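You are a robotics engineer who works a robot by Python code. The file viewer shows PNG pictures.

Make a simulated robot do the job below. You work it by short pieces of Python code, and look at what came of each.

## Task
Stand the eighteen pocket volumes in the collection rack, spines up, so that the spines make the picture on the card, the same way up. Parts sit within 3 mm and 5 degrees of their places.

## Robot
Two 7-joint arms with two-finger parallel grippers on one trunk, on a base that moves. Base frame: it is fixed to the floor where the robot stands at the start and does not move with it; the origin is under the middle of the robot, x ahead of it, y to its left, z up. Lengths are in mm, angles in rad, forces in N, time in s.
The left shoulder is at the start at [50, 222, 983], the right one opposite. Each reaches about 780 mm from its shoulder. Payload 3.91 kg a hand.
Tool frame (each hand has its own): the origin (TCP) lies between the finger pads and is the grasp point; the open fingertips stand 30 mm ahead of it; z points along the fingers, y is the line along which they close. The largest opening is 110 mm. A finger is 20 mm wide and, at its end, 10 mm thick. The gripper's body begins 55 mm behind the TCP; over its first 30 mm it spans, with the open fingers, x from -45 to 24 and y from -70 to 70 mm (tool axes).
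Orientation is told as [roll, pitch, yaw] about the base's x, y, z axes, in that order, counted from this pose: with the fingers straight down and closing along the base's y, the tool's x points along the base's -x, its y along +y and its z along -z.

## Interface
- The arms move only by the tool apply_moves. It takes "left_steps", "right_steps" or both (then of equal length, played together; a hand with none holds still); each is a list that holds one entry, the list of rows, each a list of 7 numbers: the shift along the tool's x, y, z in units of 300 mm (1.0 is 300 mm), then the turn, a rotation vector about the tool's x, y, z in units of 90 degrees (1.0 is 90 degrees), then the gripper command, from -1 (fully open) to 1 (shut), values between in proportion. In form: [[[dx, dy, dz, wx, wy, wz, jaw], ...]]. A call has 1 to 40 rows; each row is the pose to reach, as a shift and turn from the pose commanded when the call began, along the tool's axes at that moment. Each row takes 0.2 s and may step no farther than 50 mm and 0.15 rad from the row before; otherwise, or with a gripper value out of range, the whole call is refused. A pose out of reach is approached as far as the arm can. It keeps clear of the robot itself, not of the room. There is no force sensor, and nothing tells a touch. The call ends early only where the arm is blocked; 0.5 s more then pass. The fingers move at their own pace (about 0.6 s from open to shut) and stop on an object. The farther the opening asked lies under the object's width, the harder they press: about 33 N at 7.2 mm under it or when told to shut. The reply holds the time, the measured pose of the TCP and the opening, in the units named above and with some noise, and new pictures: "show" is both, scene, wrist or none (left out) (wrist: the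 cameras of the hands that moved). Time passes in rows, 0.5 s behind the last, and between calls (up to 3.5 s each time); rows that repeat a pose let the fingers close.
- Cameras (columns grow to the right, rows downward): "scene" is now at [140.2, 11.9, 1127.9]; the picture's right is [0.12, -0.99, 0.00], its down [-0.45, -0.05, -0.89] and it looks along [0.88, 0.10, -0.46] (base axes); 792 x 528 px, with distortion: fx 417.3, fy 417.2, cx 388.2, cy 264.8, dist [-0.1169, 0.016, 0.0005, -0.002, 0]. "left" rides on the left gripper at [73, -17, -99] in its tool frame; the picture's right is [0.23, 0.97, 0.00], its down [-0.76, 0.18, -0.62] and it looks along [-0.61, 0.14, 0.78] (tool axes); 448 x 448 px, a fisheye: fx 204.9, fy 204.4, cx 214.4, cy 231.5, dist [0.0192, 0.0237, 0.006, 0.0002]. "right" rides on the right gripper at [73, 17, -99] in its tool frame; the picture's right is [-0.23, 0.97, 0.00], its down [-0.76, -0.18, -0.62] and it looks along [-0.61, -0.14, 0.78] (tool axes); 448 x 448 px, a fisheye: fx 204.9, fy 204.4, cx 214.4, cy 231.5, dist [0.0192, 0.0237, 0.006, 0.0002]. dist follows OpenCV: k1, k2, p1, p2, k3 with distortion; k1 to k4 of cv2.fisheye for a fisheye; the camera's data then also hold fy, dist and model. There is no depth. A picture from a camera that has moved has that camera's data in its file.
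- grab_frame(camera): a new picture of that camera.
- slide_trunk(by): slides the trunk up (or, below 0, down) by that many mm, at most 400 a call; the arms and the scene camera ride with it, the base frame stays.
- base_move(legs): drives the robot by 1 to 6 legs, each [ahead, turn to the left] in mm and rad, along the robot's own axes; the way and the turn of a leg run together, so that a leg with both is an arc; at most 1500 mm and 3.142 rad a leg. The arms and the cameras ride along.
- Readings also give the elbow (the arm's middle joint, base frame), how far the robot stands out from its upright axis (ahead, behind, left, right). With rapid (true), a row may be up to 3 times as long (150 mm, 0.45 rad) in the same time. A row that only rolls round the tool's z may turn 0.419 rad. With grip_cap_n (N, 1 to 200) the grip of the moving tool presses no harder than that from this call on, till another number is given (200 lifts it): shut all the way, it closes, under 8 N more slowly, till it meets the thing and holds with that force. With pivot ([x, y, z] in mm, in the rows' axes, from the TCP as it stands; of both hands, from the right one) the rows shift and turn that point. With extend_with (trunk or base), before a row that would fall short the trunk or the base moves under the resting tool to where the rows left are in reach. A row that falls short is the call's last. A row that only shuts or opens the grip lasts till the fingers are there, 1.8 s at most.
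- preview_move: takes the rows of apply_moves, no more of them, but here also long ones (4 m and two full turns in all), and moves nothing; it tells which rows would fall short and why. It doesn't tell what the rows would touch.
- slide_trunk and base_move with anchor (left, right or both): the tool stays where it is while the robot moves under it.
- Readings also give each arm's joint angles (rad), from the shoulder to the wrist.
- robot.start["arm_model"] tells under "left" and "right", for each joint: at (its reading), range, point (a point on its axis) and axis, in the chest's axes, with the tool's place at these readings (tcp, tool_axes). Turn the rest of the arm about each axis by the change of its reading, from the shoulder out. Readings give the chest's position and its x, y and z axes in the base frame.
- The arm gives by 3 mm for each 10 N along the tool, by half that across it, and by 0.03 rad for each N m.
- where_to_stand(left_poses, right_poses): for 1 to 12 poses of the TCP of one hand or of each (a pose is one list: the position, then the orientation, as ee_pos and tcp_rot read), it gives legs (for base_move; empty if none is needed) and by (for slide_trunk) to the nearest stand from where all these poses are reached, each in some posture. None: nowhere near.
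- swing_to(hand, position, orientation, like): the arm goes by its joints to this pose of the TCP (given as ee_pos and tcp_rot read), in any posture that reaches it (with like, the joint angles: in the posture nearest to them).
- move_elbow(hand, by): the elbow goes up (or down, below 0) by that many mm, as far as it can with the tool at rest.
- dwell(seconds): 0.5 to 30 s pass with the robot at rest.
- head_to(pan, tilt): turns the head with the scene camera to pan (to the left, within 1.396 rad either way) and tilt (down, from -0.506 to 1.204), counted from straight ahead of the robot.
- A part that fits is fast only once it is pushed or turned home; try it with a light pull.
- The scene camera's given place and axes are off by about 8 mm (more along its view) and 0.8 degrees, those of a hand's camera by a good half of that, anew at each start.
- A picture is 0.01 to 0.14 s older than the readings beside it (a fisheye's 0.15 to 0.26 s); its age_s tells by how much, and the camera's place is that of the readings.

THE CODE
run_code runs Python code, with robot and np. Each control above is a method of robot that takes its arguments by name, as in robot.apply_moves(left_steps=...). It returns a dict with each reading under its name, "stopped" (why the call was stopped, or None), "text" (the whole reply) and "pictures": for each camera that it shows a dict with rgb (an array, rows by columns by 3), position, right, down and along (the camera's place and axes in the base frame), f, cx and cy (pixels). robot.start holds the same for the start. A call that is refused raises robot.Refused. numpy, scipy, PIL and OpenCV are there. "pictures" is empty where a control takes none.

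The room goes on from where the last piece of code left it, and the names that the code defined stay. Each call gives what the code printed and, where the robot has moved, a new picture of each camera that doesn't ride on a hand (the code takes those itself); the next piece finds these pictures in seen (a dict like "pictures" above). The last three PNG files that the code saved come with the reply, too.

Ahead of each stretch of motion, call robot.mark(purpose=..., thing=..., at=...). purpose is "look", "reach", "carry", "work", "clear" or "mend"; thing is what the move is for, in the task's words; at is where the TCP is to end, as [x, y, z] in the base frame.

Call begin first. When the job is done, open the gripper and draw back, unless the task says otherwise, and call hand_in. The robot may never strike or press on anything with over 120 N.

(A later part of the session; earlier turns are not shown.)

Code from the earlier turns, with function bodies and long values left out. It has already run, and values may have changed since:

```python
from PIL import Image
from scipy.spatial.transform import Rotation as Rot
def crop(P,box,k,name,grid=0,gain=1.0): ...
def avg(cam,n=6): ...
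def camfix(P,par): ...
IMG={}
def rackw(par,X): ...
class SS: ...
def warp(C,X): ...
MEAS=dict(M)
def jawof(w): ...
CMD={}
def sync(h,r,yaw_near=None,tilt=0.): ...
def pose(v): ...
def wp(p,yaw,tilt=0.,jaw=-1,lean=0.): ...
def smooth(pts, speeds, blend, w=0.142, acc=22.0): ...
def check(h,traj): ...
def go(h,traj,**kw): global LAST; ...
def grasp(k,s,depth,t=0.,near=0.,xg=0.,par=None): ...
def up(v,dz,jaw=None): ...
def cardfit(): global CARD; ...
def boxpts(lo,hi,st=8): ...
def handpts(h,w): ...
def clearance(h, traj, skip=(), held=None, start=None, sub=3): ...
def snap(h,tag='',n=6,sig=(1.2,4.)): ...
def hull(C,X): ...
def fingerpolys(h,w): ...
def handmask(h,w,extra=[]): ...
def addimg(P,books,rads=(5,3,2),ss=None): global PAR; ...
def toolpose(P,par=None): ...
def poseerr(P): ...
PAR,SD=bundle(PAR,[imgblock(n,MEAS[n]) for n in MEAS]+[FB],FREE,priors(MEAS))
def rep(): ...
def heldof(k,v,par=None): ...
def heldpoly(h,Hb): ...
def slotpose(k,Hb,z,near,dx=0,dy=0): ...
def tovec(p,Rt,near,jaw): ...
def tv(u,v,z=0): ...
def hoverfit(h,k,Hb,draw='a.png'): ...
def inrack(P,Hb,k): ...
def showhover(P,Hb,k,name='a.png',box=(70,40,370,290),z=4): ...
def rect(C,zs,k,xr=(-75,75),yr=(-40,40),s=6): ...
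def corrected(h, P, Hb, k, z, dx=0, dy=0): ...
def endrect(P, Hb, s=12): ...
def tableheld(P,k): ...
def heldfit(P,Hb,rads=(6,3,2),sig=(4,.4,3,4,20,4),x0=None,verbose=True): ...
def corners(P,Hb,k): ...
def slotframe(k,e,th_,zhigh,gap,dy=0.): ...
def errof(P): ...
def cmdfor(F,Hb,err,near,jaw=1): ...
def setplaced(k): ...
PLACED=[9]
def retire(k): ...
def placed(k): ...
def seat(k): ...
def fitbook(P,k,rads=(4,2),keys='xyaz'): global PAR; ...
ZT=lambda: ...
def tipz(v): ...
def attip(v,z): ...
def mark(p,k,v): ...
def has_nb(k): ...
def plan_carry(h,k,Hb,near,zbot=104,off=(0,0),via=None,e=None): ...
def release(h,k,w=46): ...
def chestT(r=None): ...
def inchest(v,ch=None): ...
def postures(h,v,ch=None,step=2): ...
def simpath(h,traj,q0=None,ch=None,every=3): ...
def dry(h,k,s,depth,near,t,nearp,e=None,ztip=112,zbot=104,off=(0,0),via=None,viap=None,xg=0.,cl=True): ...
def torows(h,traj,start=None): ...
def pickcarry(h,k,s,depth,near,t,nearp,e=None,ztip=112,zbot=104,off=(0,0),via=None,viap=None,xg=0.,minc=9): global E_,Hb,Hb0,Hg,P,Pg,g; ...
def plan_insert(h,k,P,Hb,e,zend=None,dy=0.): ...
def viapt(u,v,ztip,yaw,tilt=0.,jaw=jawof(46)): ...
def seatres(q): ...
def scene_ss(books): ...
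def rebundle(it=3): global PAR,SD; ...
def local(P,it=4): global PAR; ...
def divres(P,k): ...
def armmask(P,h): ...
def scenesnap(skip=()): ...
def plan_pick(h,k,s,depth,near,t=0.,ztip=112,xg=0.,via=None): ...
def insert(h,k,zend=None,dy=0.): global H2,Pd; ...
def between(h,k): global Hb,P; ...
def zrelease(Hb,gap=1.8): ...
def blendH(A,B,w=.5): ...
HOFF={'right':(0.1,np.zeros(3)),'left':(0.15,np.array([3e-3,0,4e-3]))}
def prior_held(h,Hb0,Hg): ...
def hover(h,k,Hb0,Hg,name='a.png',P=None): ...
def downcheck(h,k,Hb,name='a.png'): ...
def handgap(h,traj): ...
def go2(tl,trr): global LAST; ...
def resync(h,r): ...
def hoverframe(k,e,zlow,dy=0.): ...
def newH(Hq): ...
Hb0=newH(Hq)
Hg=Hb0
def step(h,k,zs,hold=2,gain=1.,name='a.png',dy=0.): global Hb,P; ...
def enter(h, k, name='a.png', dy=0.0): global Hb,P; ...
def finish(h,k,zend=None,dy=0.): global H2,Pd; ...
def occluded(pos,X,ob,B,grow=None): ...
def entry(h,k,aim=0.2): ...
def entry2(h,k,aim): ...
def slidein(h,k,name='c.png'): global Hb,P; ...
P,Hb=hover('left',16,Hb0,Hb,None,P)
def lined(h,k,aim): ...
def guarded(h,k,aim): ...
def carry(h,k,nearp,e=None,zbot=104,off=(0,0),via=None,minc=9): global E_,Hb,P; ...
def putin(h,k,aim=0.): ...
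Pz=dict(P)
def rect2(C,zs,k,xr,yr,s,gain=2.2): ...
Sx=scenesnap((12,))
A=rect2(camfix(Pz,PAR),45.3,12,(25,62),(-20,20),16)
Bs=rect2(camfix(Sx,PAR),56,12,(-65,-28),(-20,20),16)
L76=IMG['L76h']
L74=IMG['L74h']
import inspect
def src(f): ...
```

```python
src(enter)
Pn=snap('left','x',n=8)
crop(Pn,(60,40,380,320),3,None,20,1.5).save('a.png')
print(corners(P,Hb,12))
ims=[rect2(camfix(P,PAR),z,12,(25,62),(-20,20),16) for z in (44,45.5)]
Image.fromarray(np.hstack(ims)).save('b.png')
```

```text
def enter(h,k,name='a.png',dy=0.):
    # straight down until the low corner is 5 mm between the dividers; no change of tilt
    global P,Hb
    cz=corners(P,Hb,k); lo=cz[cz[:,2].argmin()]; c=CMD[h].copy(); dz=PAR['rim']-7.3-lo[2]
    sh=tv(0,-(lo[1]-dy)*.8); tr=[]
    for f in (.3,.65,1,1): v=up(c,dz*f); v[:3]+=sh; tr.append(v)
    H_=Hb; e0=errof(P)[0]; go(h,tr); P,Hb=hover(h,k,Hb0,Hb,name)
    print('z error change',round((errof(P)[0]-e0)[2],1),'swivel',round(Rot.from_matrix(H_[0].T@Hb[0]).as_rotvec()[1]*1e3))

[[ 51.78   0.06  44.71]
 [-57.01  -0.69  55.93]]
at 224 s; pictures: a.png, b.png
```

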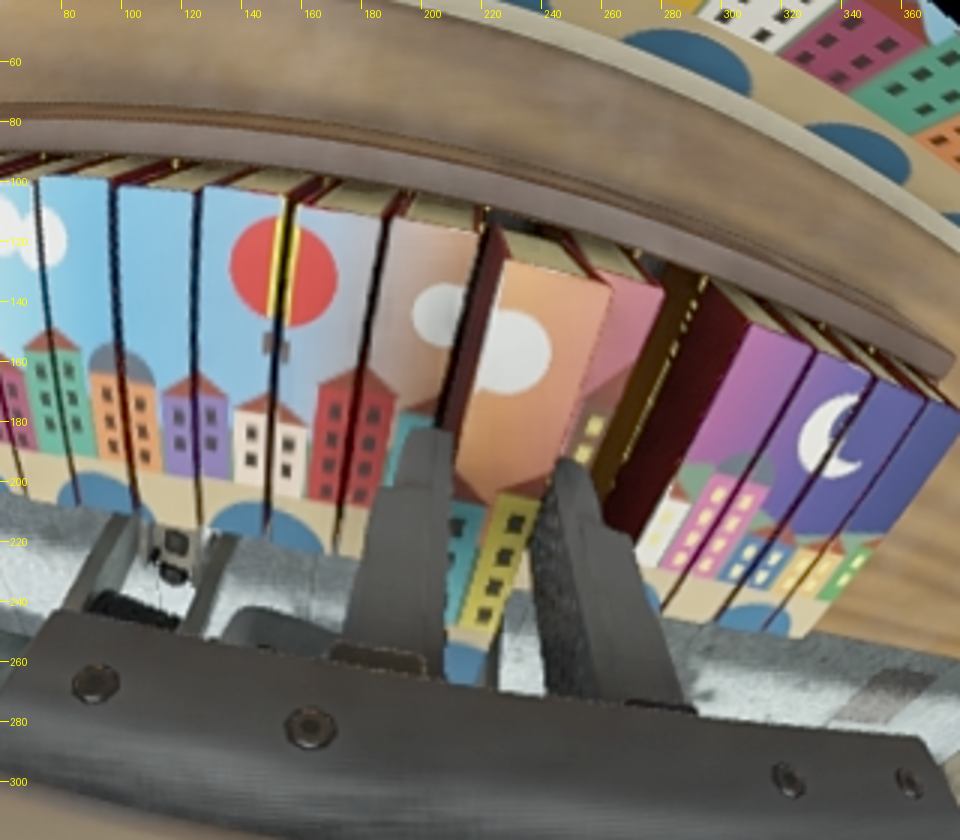

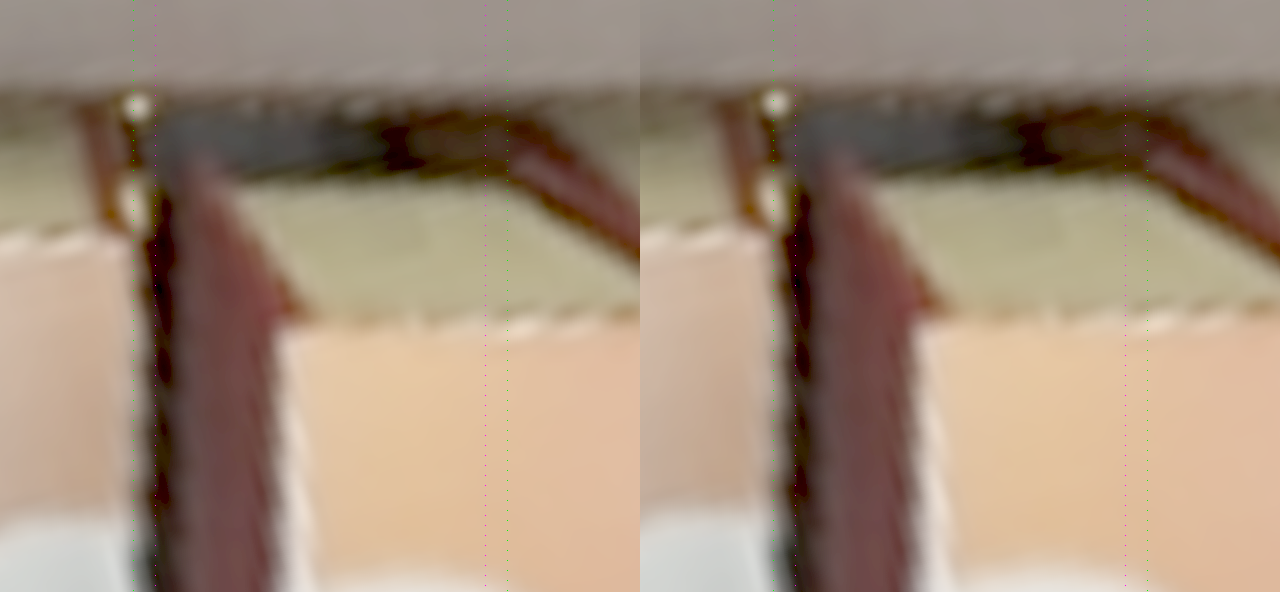

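```python
MEAS.pop(P['name'],None)
c=CMD['left'].copy(); tr=[]
for dz,d in ((2,1.0),(2,1.9),(2,2.6),(1,2.2),(0,1.6),(0,1.6)):
    v=up(c,dz); v[:3]+=tv(0,d); tr.append(v)
mark('mend',12,tr[-1])
Pold=P
go('left',tr); P,Hb=hover('left',12,Hb0,Hb,'a.png')
ims=[rect2(camfix(P,PAR),z,12,(25,62),(-20,20),16) for z in (41.5,45.5)]
Image.fromarray(np.hstack(ims)).save('b.png')
```

```text
left t=225.5 rows 6 err [-0.2  1.3  2.1] mrad [ 1.  1. -2.] w 20.5 q [ 1.88  0.25 -2.03  1.98 -1.33  1.07  1.86] chest z 1231.9
held d [ 0.5 -0.   0.  -0.   5.1 -0.1] n [51, 10, 16, 10, 0] res [0.23, 0.13, 1.09, 0.04, None] top ctr in tool [-2.4  0.3 17.7]
L95h n 497 med 0.2 e [-0.6 -0.   1.2  0.7  2.   0.7] sd [0.35 0.25 0.21 1.04 2.11 0.88]
true-cmd (array([-0.7,  0. ,  1.3]), array([0.5, 1.9, 0.9]))
divider resid (j|j+1): {14: 0.25}
in slot (array([-3.017,  1.819, 48.075]), array([-2.617, 98.756,  3.588])) corners [[51.4, 2.01, 42.68], [-57.43, 1.63, 53.47]]
at 226 s; pictures: scene, a.png, b.png
```

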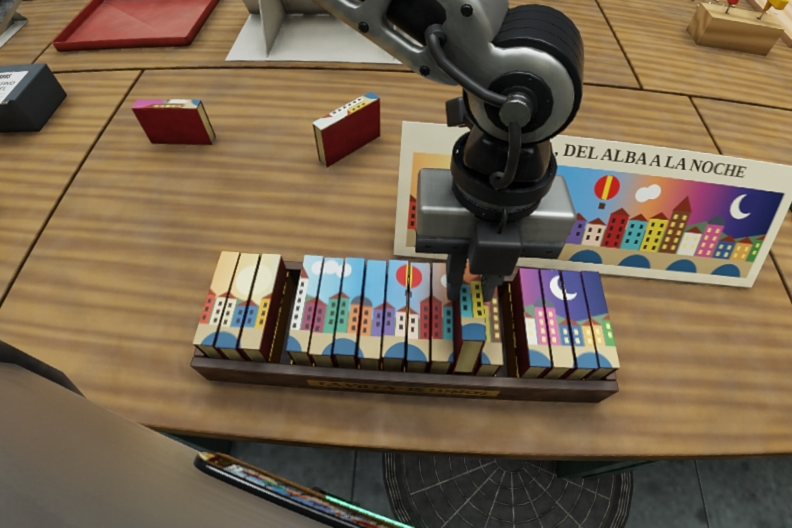

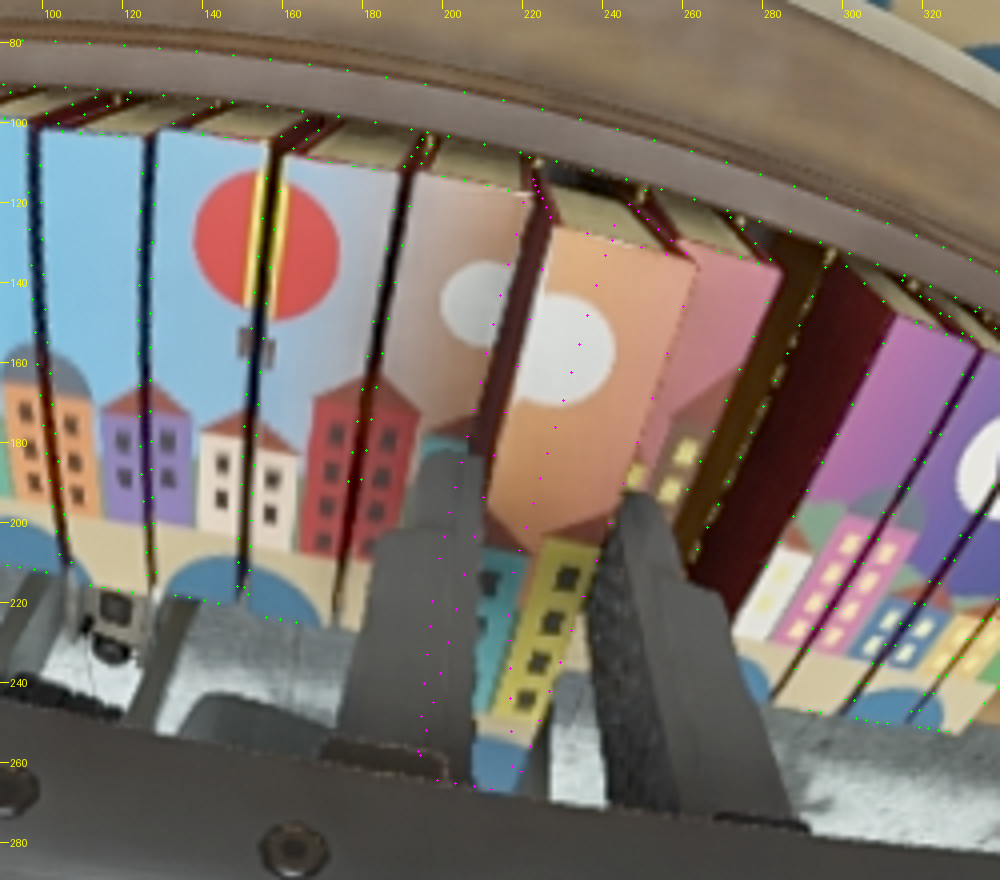

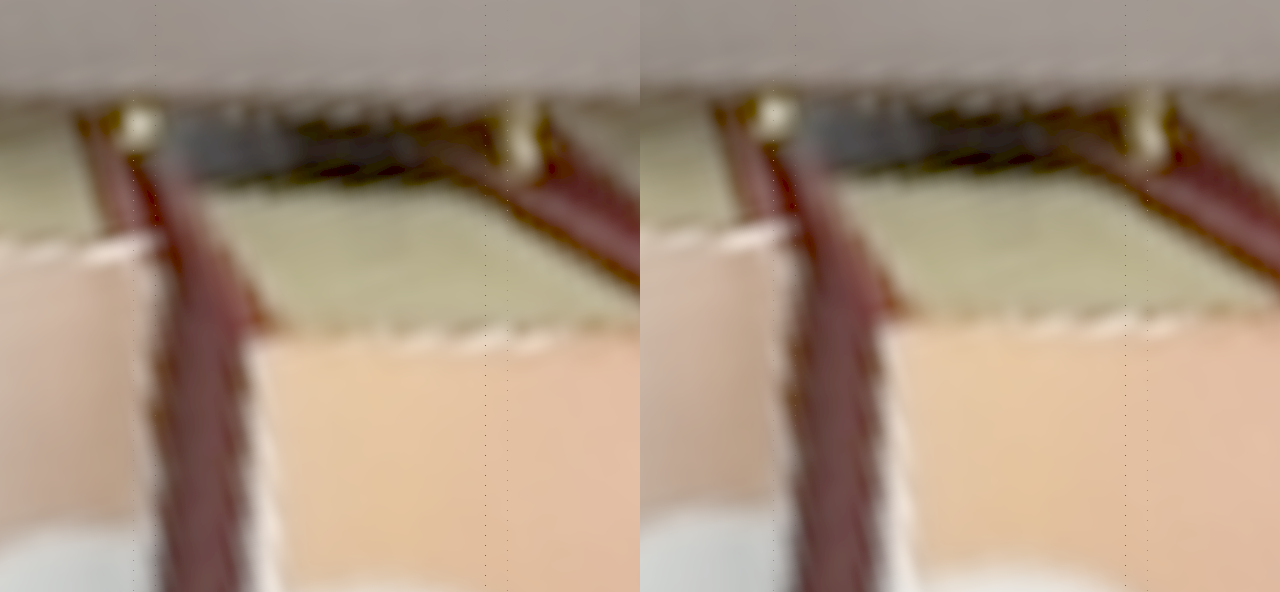

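```python
mark('carry',12,up(CMD['left'],-25))
print('zrel',zrelease(Hb)); finish('left',12,zrelease(Hb),dy=1.7)
```

```text
zrel 22.378674645787342
left t=227.3 rows 7 err [ 1.5 -0.1  1. ] mrad [ 7.  7. -0.] w 20.5 q [ 1.87  0.18 -2.1   2.02 -1.48  1.02  2.01] chest z 1231.9
L96d n 449 med 0.22 e [ 0.4 -0.8  0.9  5.6  3.9  1. ] sd [0.3  0.23 0.17 1.04 1.98 0.86]
held d [-0.  -0.1 -0.3  0.1 -0.  -0.1] n [51, 10, 12, 1, 0] res [0.2, 0.12, 0.96, 0.24, None] top ctr in tool [-2.5  0.4 17.9]
true-cmd (array([ 0.1, -0.3,  1. ]), array([5.6, 3.9, 1. ])) corners [[55.28, 1.69, 21.65], [-54.09, 1.7, 21.79]]
at 227 s; pictures: scene, a.png
```

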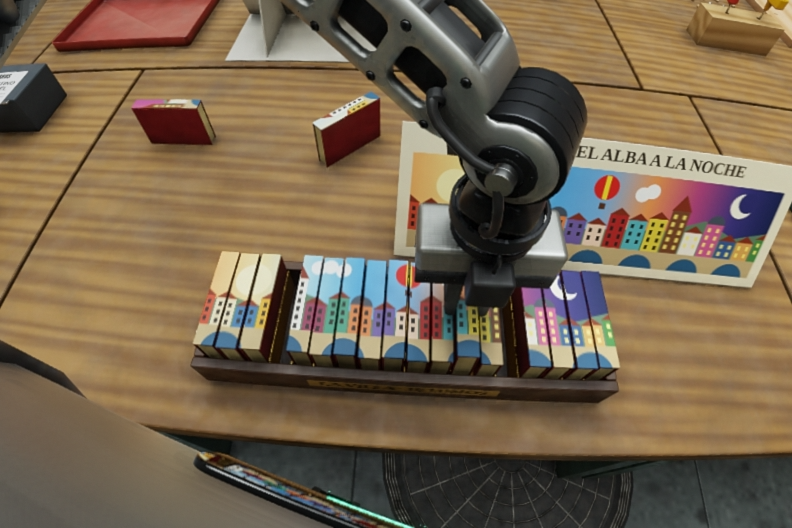

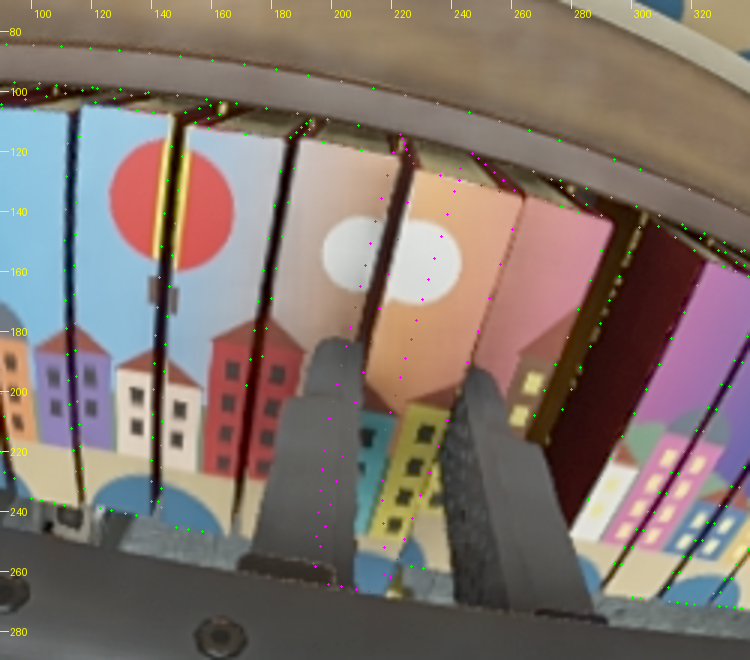

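```python
release('left',12,33)
Pr=snap('left','r'); crop(Pr,(90,70,340,290),3,None,20,1.5).save('a.png')
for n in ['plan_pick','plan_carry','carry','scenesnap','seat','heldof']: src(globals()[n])
```

```text
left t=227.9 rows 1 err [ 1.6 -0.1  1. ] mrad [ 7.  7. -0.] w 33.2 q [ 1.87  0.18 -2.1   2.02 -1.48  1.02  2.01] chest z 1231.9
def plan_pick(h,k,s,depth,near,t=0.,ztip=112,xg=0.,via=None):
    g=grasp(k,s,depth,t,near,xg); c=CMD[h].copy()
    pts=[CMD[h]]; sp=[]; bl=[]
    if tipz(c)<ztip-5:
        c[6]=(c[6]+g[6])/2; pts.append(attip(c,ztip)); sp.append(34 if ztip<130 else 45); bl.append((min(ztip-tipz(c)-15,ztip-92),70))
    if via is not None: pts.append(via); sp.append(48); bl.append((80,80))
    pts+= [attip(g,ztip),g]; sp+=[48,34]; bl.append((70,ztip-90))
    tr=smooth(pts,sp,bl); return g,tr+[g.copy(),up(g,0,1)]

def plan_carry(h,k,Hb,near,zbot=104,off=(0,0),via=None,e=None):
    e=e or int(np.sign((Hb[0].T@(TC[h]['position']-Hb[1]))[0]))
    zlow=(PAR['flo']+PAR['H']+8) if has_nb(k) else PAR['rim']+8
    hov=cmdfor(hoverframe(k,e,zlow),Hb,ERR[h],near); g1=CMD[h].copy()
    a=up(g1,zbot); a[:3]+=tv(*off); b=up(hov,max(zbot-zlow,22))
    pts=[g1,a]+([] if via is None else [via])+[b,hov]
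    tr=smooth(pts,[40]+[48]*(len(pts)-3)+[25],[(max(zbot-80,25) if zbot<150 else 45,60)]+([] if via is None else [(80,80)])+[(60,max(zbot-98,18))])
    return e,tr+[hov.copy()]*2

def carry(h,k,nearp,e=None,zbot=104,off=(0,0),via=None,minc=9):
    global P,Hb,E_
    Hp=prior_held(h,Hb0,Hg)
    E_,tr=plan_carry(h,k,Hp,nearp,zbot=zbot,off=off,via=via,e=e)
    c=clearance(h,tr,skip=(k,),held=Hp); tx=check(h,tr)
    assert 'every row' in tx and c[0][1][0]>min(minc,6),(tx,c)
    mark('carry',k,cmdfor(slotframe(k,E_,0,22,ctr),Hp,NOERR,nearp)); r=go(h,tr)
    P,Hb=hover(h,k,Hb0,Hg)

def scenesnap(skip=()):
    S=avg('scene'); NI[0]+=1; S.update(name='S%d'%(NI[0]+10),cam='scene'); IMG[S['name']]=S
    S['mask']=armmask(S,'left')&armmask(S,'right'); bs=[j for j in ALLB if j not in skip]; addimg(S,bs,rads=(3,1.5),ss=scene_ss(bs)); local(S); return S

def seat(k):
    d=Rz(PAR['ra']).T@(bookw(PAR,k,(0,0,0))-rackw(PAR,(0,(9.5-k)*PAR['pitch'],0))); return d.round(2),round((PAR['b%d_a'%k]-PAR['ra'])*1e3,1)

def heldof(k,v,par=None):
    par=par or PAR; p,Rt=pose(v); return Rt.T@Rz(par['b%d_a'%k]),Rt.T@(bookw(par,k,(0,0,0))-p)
at 228 s; pictures: scene, a.png
```

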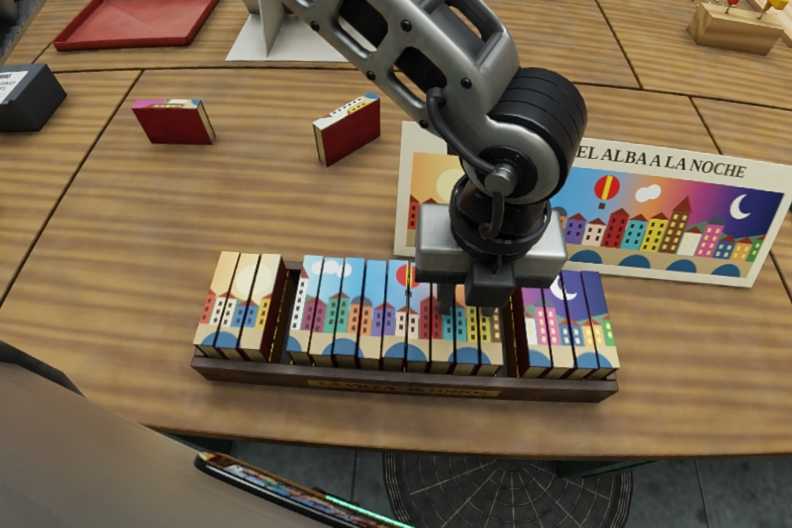

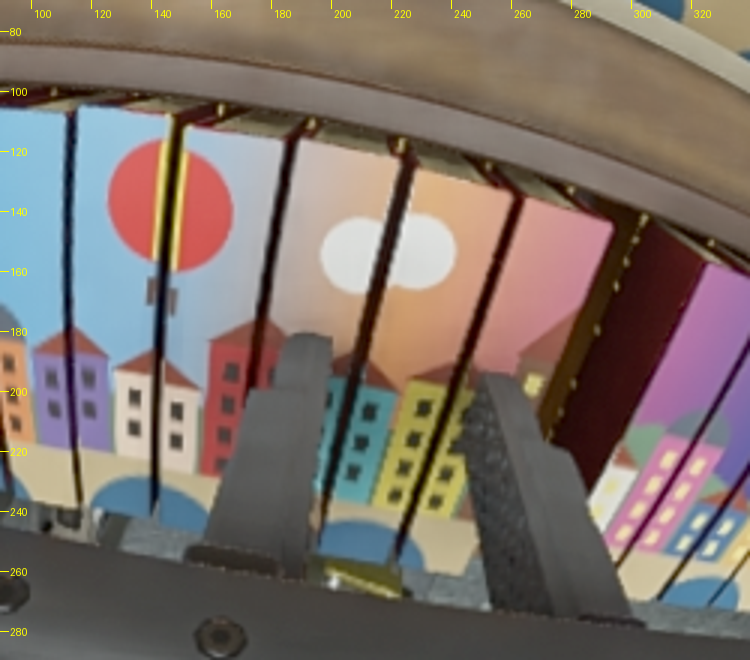

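```python
S=scenesnap(); print([ (k,seat(k)) for k in (11,12,13)])
for k,s,near,t,nearp,e in [(14,1,1.7,0,0.1,None),(14,-1,4.8,0,3.2,None),(4,1,2.5,0,0.1,None),(4,1,2.5,.08,0.1,1),(4,-1,5.6,0,3.2,None),(4,-1,-0.7,0,-3.0,None)]:
    try: dry('left',k,s,13.5,near,t,nearp,e,120,106)
    except Exception as ex: print(k,s,'fail',ex)
```

```text
S98 n 621 med 0.21 e [-0.2  0.2 -0.3 -0.2 -0.5  0.1] sd [0.35 0.35 0.27 0.73 0.84 0.51]
[(11, (array([0.18, 0.5 , 8.2 ]), -0.2)), (12, (array([0.  , 0.  , 8.19]), 0.0)), (13, (array([-0.43, -0.06,  8.13]), 0.2))]
14 s 1 t 0 e -1 rows 17 19 | every row is in reach (pick row 9 of 20)
    [(('hand', 11), (5.3, 0.3)), (('hand', 13), (5.8, 0.3)), (('hand', 12), (7.5, 0.3))] [(('book', 13), (8.5, 17.0)), (('book', 15), (8.6, 19.0)), (('book', 12), (27.1, 15.3))]
14 s -1 t 0 e 1 rows 17 19 | every row is in reach (pick row 9 of 20)
    [(('hand', 11), (5.3, 0.3)), (('hand', 13), (5.8, 0.3)), (('hand', 12), (7.5, 0.3))] [(('book', 13), (8.5, 17.0)), (('book', 15), (8.7, 19.0)), (('book', 12), (26.9, 15.7))]
4 s 1 t 0 e -1 rows 13 23 | left hand would fall short: row 17, 18, 19, 20 (row 17: joint 4 at its end (1 is at the shoulder); short by 6.0 mm and 0.035 rad; another posture of the arm reaches the l (pick row 7 of 20)
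    [(('hand', -1), (-1.9, 6.3)), (('hand', 11), (5.2, 0.3)), (('hand', 13), (5.7, 0.3))] [(('book', 3), (8.5, 21.0)), (('book', 5), (8.6, 21.0)), (('book', 6), (27.2, 21.0))]
4 s 1 t 0.08 e 1 rows 13 23 | every row is in reach (pick row 7 of 20)
    [(('hand', -1), (-1.3, 6.0)), (('hand', 11), (5.2, 0.3)), (('hand', 13), (5.7, 0.3))] [(('book', 3), (8.5, 21.0)), (('book', 5), (8.6, 23.0)), (('book', 6), (27.3, 21.0))]
4 s -1 t 0 e 1 rows 22 23 | every row is in reach (pick row 11 of 24)
    [(('hand', -1), (-1.7, 9.7)), (('hand', 11), (5.3, 0.3)), (('hand', 13), (5.8, 0.3))] [(('book', 3), (8.5, 21.0)), (('book', 5), (8.6, 23.0)), (('book', 6), (27.3, 21.0))]
4 s -1 t 0 e 1 rows 33 23 | left hand would fall short: row 15, 16, 17, 18, 19, 20, 21, 22, 23, 24, 25, 26, 27, 28, 29, 30 (row 15: joint 7 at its end (1 is at the shoulder); short by 6.0 mm and 0.0 (pick row 17 of 30)
    [(('hand', -1), (-2.0, 16.0)), (('hand', 11), (5.3, 0.3)), (('hand', 13), (5.8, 0.3))] [(('book', 3), (8.5, 21.0)), (('book', 5), (8.6, 23.0)), (('book', 6), (27.3, 21.0))]
at 228 s; pictures: scene
```

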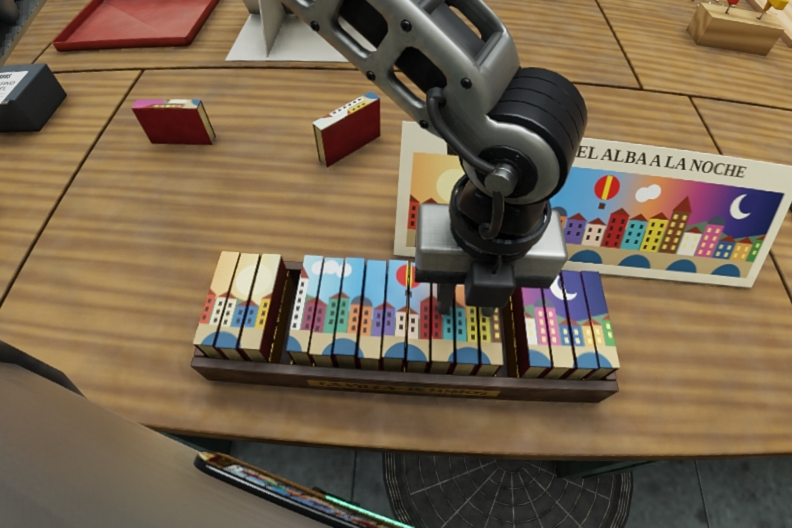

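```python
print([n for n in IMG if n[0]=='L'][-14:])
names=[n for n in IMG if n[0]=='L'][-14:]
Hp=prior_held('left',Hb0,Hg)
for n in names:
    Q=IMG[n]
    if n[-1] in 'h' and int(n[1:-1])>=89:
        print(n)
        for sg in [(2,.05,2,.5,20,1.),(2,.4,2,10,20,4.),(2,1.,2,30,20,10.)]:
            H_=heldfit(Q,Hp,sig=sg); print('    ',corners(Q,H_,12).tolist())
```

```text
['L83d', 'L84g', 'L85h', 'L86h', 'L87h', 'L88d', 'L89g', 'L90h', 'L91h', 'L92h', 'L94x', 'L95h', 'L96d', 'L97r']
L90h
held d [ 0.2 -0.   0.8 -0.   6.3 -0.3] n [49, 10, 16, 10, 0] res [0.17, 0.22, 1.63, 0.12, None] top ctr in tool [-2.4  0.3 17.3]
     [[53.72, -0.22, 91.72], [-55.01, 0.06, 103.54]]
held d [  0.1  -0.3   0.2 -16.4   6.9  -2.2] n [50, 10, 16, 10, 0] res [0.14, 0.21, 0.15, 0.06, None] top ctr in tool [-2.5  0.4 18. ]
     [[53.54, -1.65, 91.06], [-55.18, -1.16, 102.95]]
held d [  0.1  -0.3   0.3 -18.5   7.4  -3.3] n [50, 10, 16, 10, 0] res [0.11, 0.19, 0.06, 0.04, None] top ctr in tool [-2.4  0.4 17.9]
     [[53.53, -1.82, 91.12], [-55.19, -1.21, 103.06]]
L91h
held d [ 0.2 -0.   0.5 -0.   7.9 -0.1] n [50, 10, 16, 10, 0] res [0.18, 0.17, 1.54, 0.08, None] top ctr in tool [-2.4  0.3 17.6]
     [[51.87, -0.03, 50.34], [-56.91, -0.69, 61.57]]
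held d [ 0.2  0.2  0.4 24.5  7.6  0.5] n [50, 10, 16, 9, 0] res [0.16, 0.17, 0.66, 0.11, None] top ctr in tool [-2.4  0.4 17.7]
     [[51.87, 1.75, 50.27], [-56.93, 1.02, 61.47]]
held d [ 0.2  0.2  0.2 33.1  7.4  0.3] n [50, 10, 16, 9, 0] res [0.13, 0.17, 0.27, 0.12, None] top ctr in tool [-2.4  0.5 17.9]
     [[51.83, 2.29, 50.1], [-56.96, 1.57, 61.27]]
L92h
held d [ 0.2 -0.   0.4  0.   7.6 -0. ] n [51, 10, 16, 10, 0] res [0.18, 0.16, 1.53, 0.04, None] top ctr in tool [-2.4  0.3 17.7]
     [[51.78, 0.05, 44.66], [-57.01, -0.7, 55.87]]
held d [ 0.1  0.1  0.2 21.3  7.2  0.7] n [51, 10, 16, 9, 0] res [0.14, 0.15, 0.51, 0.06, None] top ctr in tool [-2.4  0.4 18. ]
     [[51.75, 1.55, 44.47], [-57.05, 0.72, 55.65]]
held d [ 0.1  0.  -0.2 28.1  6.8  1.1] n [51, 10, 16, 9, 0] res [0.12, 0.15, 0.25, 0.08, None] top ctr in tool [-2.5  0.5 18.3]
     [[51.69, 1.96, 44.17], [-57.11, 1.08, 55.3]]
L95h
held d [ 0.2 -0.   0.4 -0.   5.1 -0.1] n [51, 10, 16, 10, 0] res [0.2, 0.13, 1.09, 0.04, None] top ctr in tool [-2.4  0.3 17.7]
     [[51.41, 2.0, 42.6], [-57.43, 1.62, 53.38]]
held d [ 0.1 -0.3 -0.5 -9.7  5.1 -0. ] n [51, 10, 16, 10, 0] res [0.2, 0.13, 0.14, 0.03, None] top ctr in tool [-2.5  0.5 18.6]
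     [[51.22, 1.05, 41.75], [-57.62, 0.67, 52.53]]
held d [  0.   -0.5  -0.8 -11.    4.8   0.9] n [51, 10, 16, 10, 0] res [0.17, 0.13, 0.25, 0.03, None] top ctr in tool [-2.6  0.6 18.9]
     [[51.16, 0.9, 41.43], [-57.68, 0.42, 52.18]]
at 228 s; pictures: none, as the robot has not moved
```

```python
def sethoff(h,H_):
    rv=Rot.from_matrix(H_[0]@Hb0[0].T).as_rotvec(); rv[1]=0
    c0=Hb0[1]+Hb0[0]@[0,0,64.]; c1=H_[1]+H_[0]@[0,0,64.]
    HOFF[h]=(float(c1[1]-c0[1]),rv); print('HOFF',round(HOFF[h][0],2),(rv*1e3).round(1))
def freefit(h,k):
    out=[]
    for sg in [(2,.4,2,10,20,4.),(2,1.,2,30,20,10.)]:
        H_=heldfit(P,prior_held(h,Hb0,Hg),sig=sg); print('    ',corners(P,H_,k).tolist()); out.append(H_)
    return out
HOFF['left']=(0.2,np.array([0e-3,0,2e-3]))
pickcarry('left',14,-1,13.5,4.8,0,3.2,None,120,106,minc=3.5)
FF=freefit('left',14)
showhover(P,FF[0],14,'b.png',(170,90,290,230),8)
```

```text
left t=231.9 rows 17 err [-0.7 -0.3  1.9] mrad [ 5.  9. -1.] w 20.3 q [ 1.59  0.93 -2.06  0.82 -1.23  1.24  1.66] chest z 1235.4
held d [ 2.3 -0.6 -2.8 -2.2  0.8 -0.3] n [54, 10, 16, 9, 3] res [0.36, 0.15, 0.63, 0.26, 1.4] top ctr in tool [ 2.3  0.6 19.3]
left t=236.1 rows 19 err [ 0.7 -1.1  1.9] mrad [ 6.  8. -4.] w 20.2 q [ 1.85  0.14 -1.83  1.8  -1.23  1.28  1.82] chest z 1232.0
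held d [ 0.2 -0.   1.6 -0.   2.3 -0.1] n [52, 10, 16, 10, 1] res [0.48, 0.15, 1.13, 0.03, 0.27] top ctr in tool [ 2.5  0.2 17.7]
L100h n 525 med 0.2 e [ 0.8 -2.4  0.4  3.9  3.6 -1.9] sd [0.52 0.35 0.27 1.34 2.39 1.  ]
true-cmd (array([ 0.4, -1.8,  0.7]), array([ 3.3,  3.5, -1.8]))
divider resid (j|j+1): {14: -0.17}
in slot (array([-1.222, -1.493, 98.147]), array([  3.752, 105.418,  -1.73 ])) corners [[53.16, -1.58, 92.39], [-55.6, -1.41, 103.9]]
held d [ 0.1 -0.5  0.8 -8.5  2.4 -0.9] n [51, 10, 16, 10, 2] res [0.41, 0.15, 0.11, 0.03, 0.31] top ctr in tool [ 2.4  0.6 18.5]
     [[52.99, -2.59, 91.61], [-55.77, -2.34, 103.13]]
held d [ 0.1 -0.5  0.8 -9.   2.5 -0.8] n [51, 10, 16, 10, 3] res [0.41, 0.15, 0.09, 0.05, 0.36] top ctr in tool [ 2.4  0.6 18.6]
     [[52.96, -2.68, 91.52], [-55.8, -2.43, 103.05]]
at 236 s; pictures: scene, a.png, b.png
```

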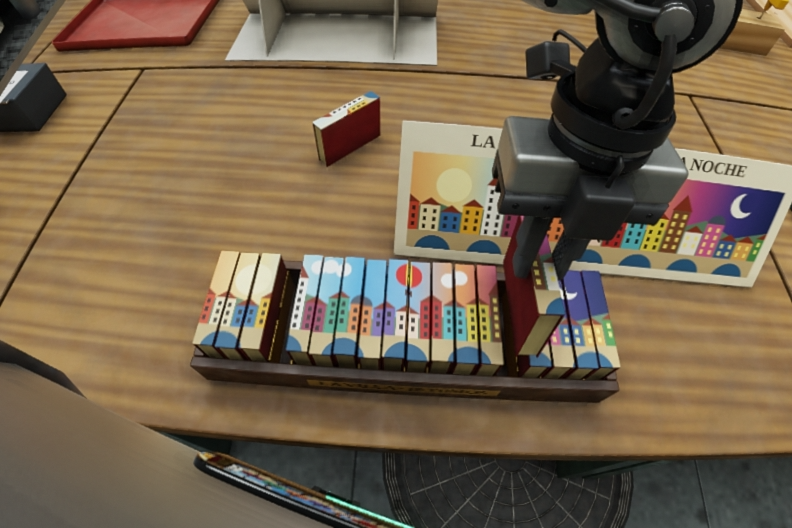

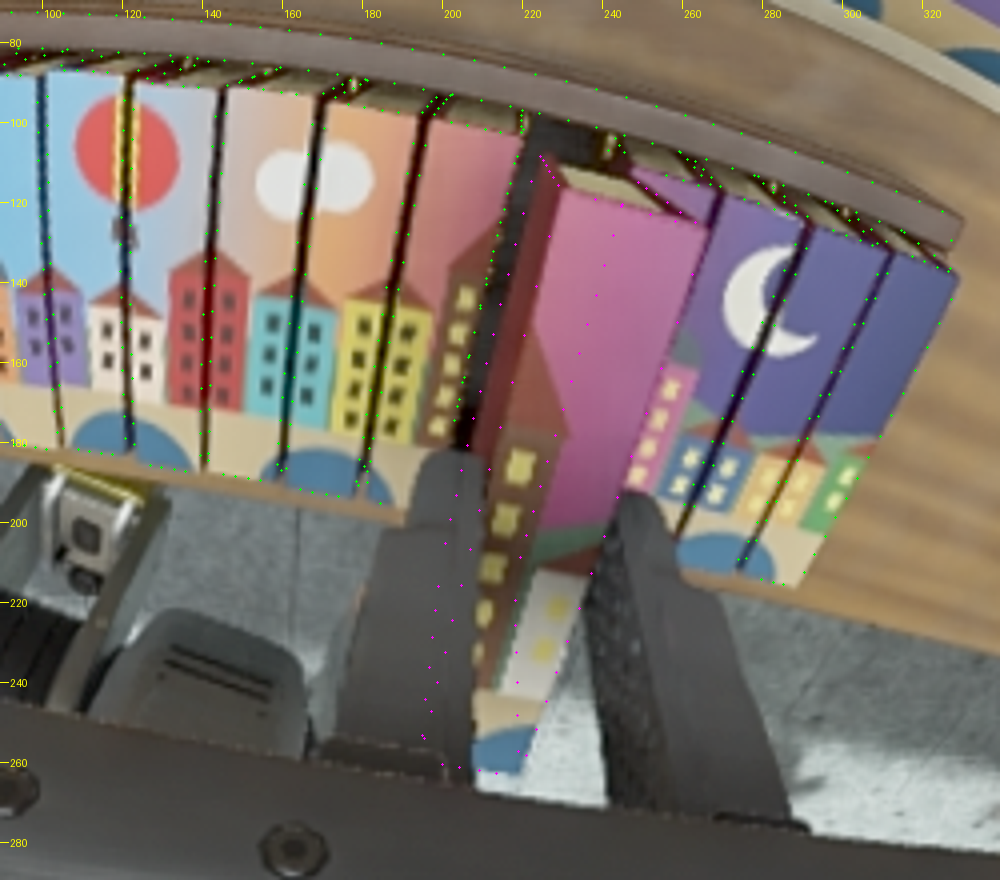

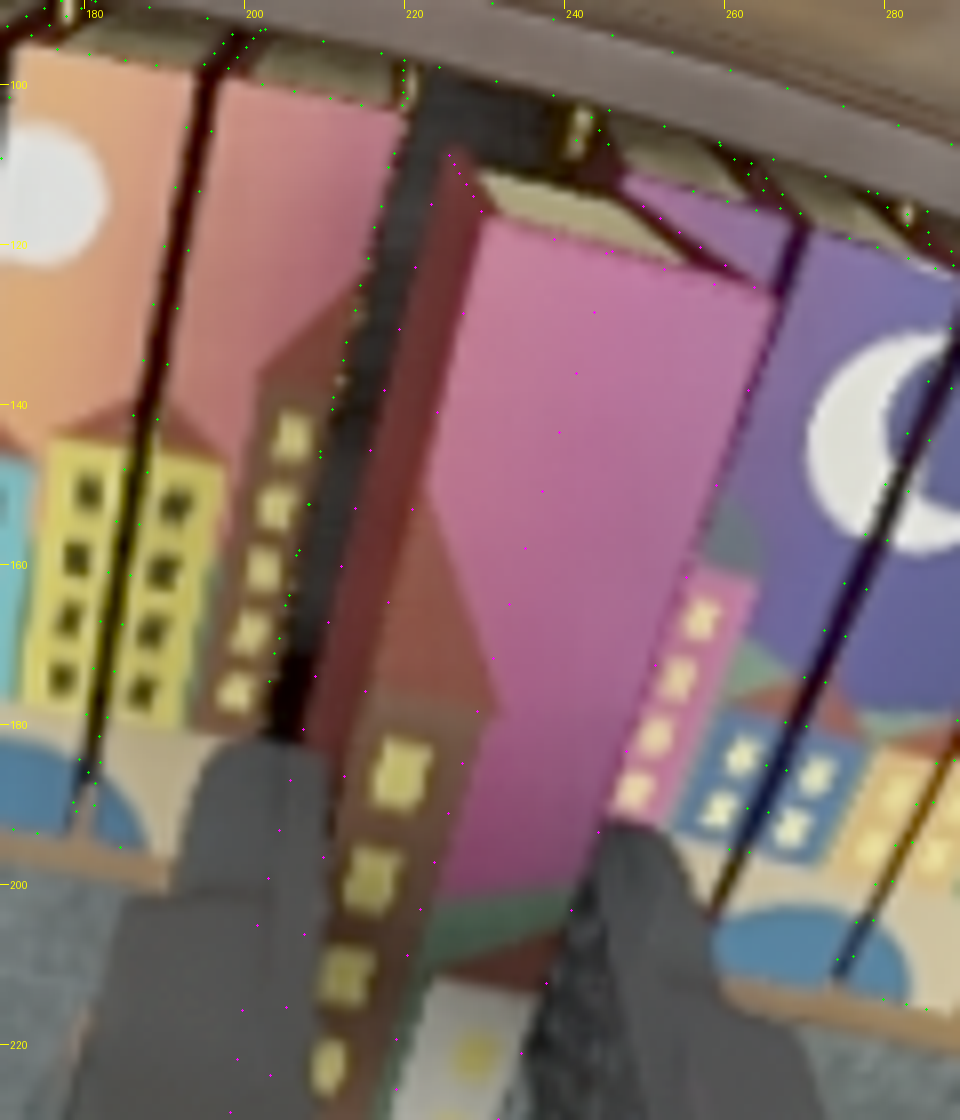

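```python
sethoff('left',FF[0]); Hb=FF[0]
lined('left',14,0.25)
ims=[rect2(camfix(P,PAR),z,14,(25,62),(-20,20),16) for z in (corners(P,Hb,14)[:,2].min(),45.5)]
Image.fromarray(np.hstack(ims)).save('b.png')
showhover(P,Hb,14,'a.png',(170,90,290,230),7)
```

```text
HOFF 0.66 [-8.5  0.   2.9]
left t=237.9 rows 8 err [1.4 0.3 0.9] mrad [ 2.  4. -5.] w 20.2 q [ 1.79  0.13 -1.9   1.82 -1.32  1.21  1.85] chest z 1232.0
held d [ 0.1 -0.  -0.8 -0.   4.5  0.1] n [52, 10, 16, 10, 2] res [0.41, 0.17, 0.27, 0.07, 1.02] top ctr in tool [ 2.4  0.6 19.2]
L101h n 447 med 0.2 e [ 0.4 -0.6 -0.2  1.4  1.5 -3.1] sd [0.4  0.29 0.22 1.28 2.27 1.03]
true-cmd (array([ 0.1, -0.3, -0.1]), array([ 1.4,  1.3, -3.1]))
divider resid (j|j+1): {}
in slot (array([-1.479,  1.575, 55.289]), array([ -2.049, 100.216,  -1.366])) corners [[52.93, 1.49, 49.82], [-55.89, 1.66, 60.76]]
at 238 s; pictures: scene, b.png, a.png
```

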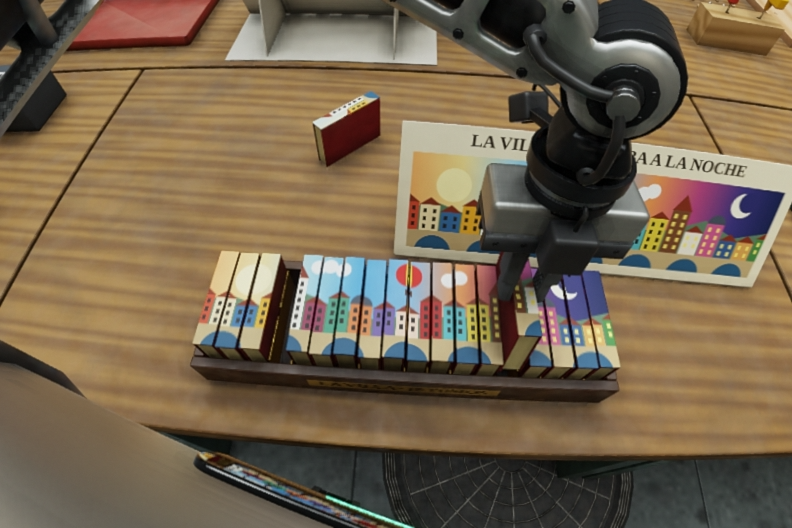

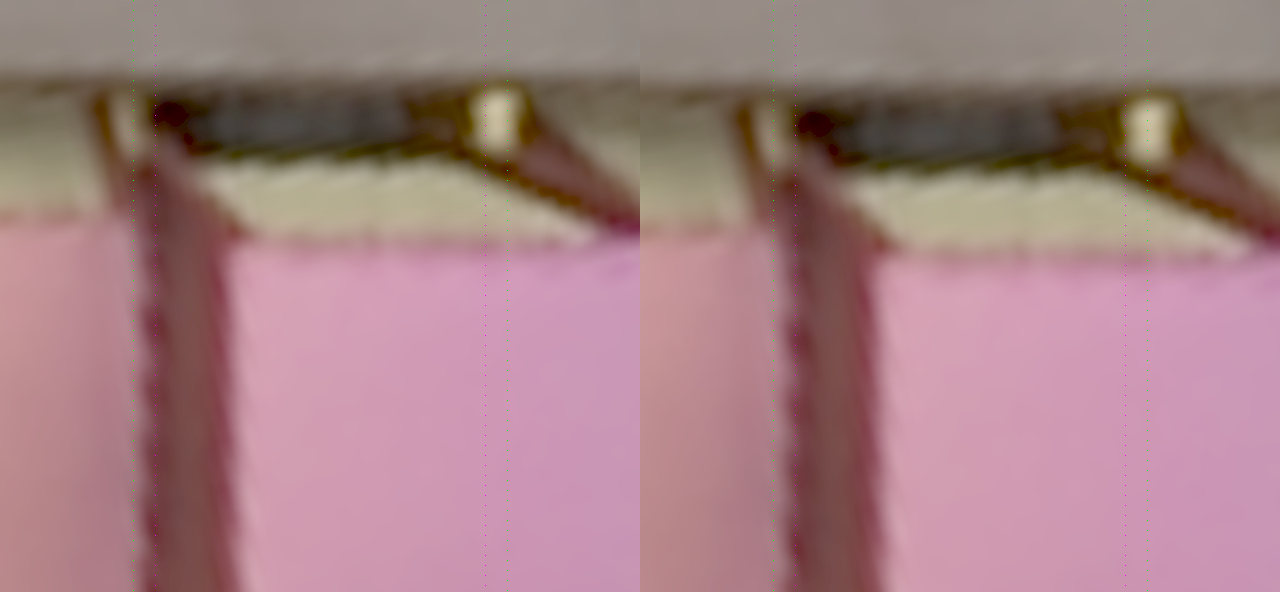

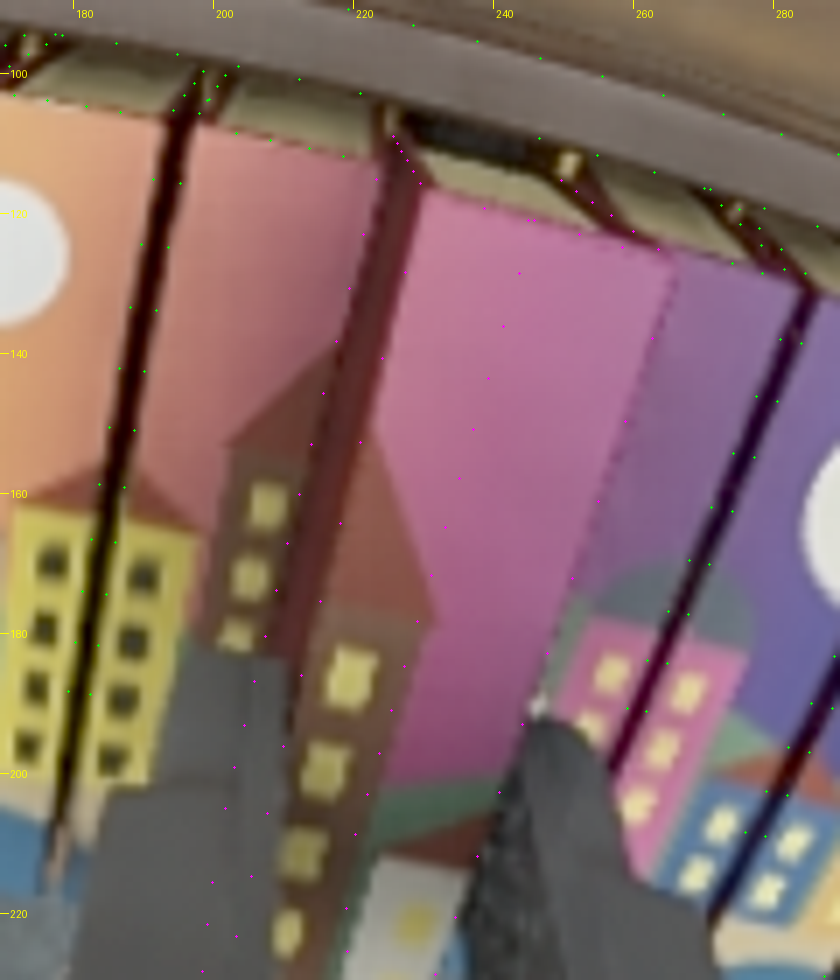

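```python
guarded('left',14,0.45)
ims=[rect2(camfix(P,PAR),z,14,(25,62),(-20,20),16) for z in (corners(P,Hb,14)[:,2].min(),45.5)]
Image.fromarray(np.hstack(ims)).save('b.png')
print('zrel',zrelease(Hb)); finish('left',14,zrelease(Hb),dy=0.5)
```

```text
left t=238.9 rows 4 err [-0.  -0.6 -0.2] mrad [ 2.  4. -5.] w 20.2 q [ 1.78  0.12 -1.93  1.81 -1.33  1.18  1.85] chest z 1232.7
held d [ 0.3  0.  -0.4  0.1  4.8  0.2] n [52, 10, 16, 10, 2] res [0.33, 0.19, 0.66, 0.09, 1.36] top ctr in tool [ 2.4  0.6 19.7]
L102h n 440 med 0.19 e [-0.3 -0.9  0.7  0.9  3.  -3.3] sd [0.37 0.28 0.21 1.27 2.2  1.  ]
true-cmd (array([-0.6, -0.6,  0.9]), array([ 0.9,  2.9, -3.4]))
divider resid (j|j+1): {}
in slot (array([-2.495,  0.522, 47.63 ]), array([ -2.267, 102.101,  -1.494])) corners [[51.9, 0.43, 42.06], [-56.9, 0.61, 53.2]]
z error change 1.0 swivel 0
zrel 20.391680859152707
left t=240.6 rows 7 err [ 2.2 -1.2  1.2] mrad [ 4. 10. -4.] w 20.2 q [ 1.78  0.06 -2.    1.85 -1.46  1.13  1.99] chest z 1232.7
L103d n 403 med 0.21 e [ 0.7 -1.   1.5  2.8  5.4 -1.9] sd [0.32 0.25 0.17 1.25 2.11 1.02]
held d [-0.1 -0.2 -0.7 -0.2  0.7 -0. ] n [52, 10, 16, 10, 1] res [0.21, 0.17, 1.17, 0.18, 2.33] top ctr in tool [ 2.3  0.8 20.4]
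true-cmd (array([ 0.1, -0.6,  1.8]), array([ 2.8,  5.4, -1.9])) corners [[55.13, 0.52, 20.35], [-54.24, 0.36, 20.66]]
at 241 s; pictures: scene, c.png, b.png, a.png
```

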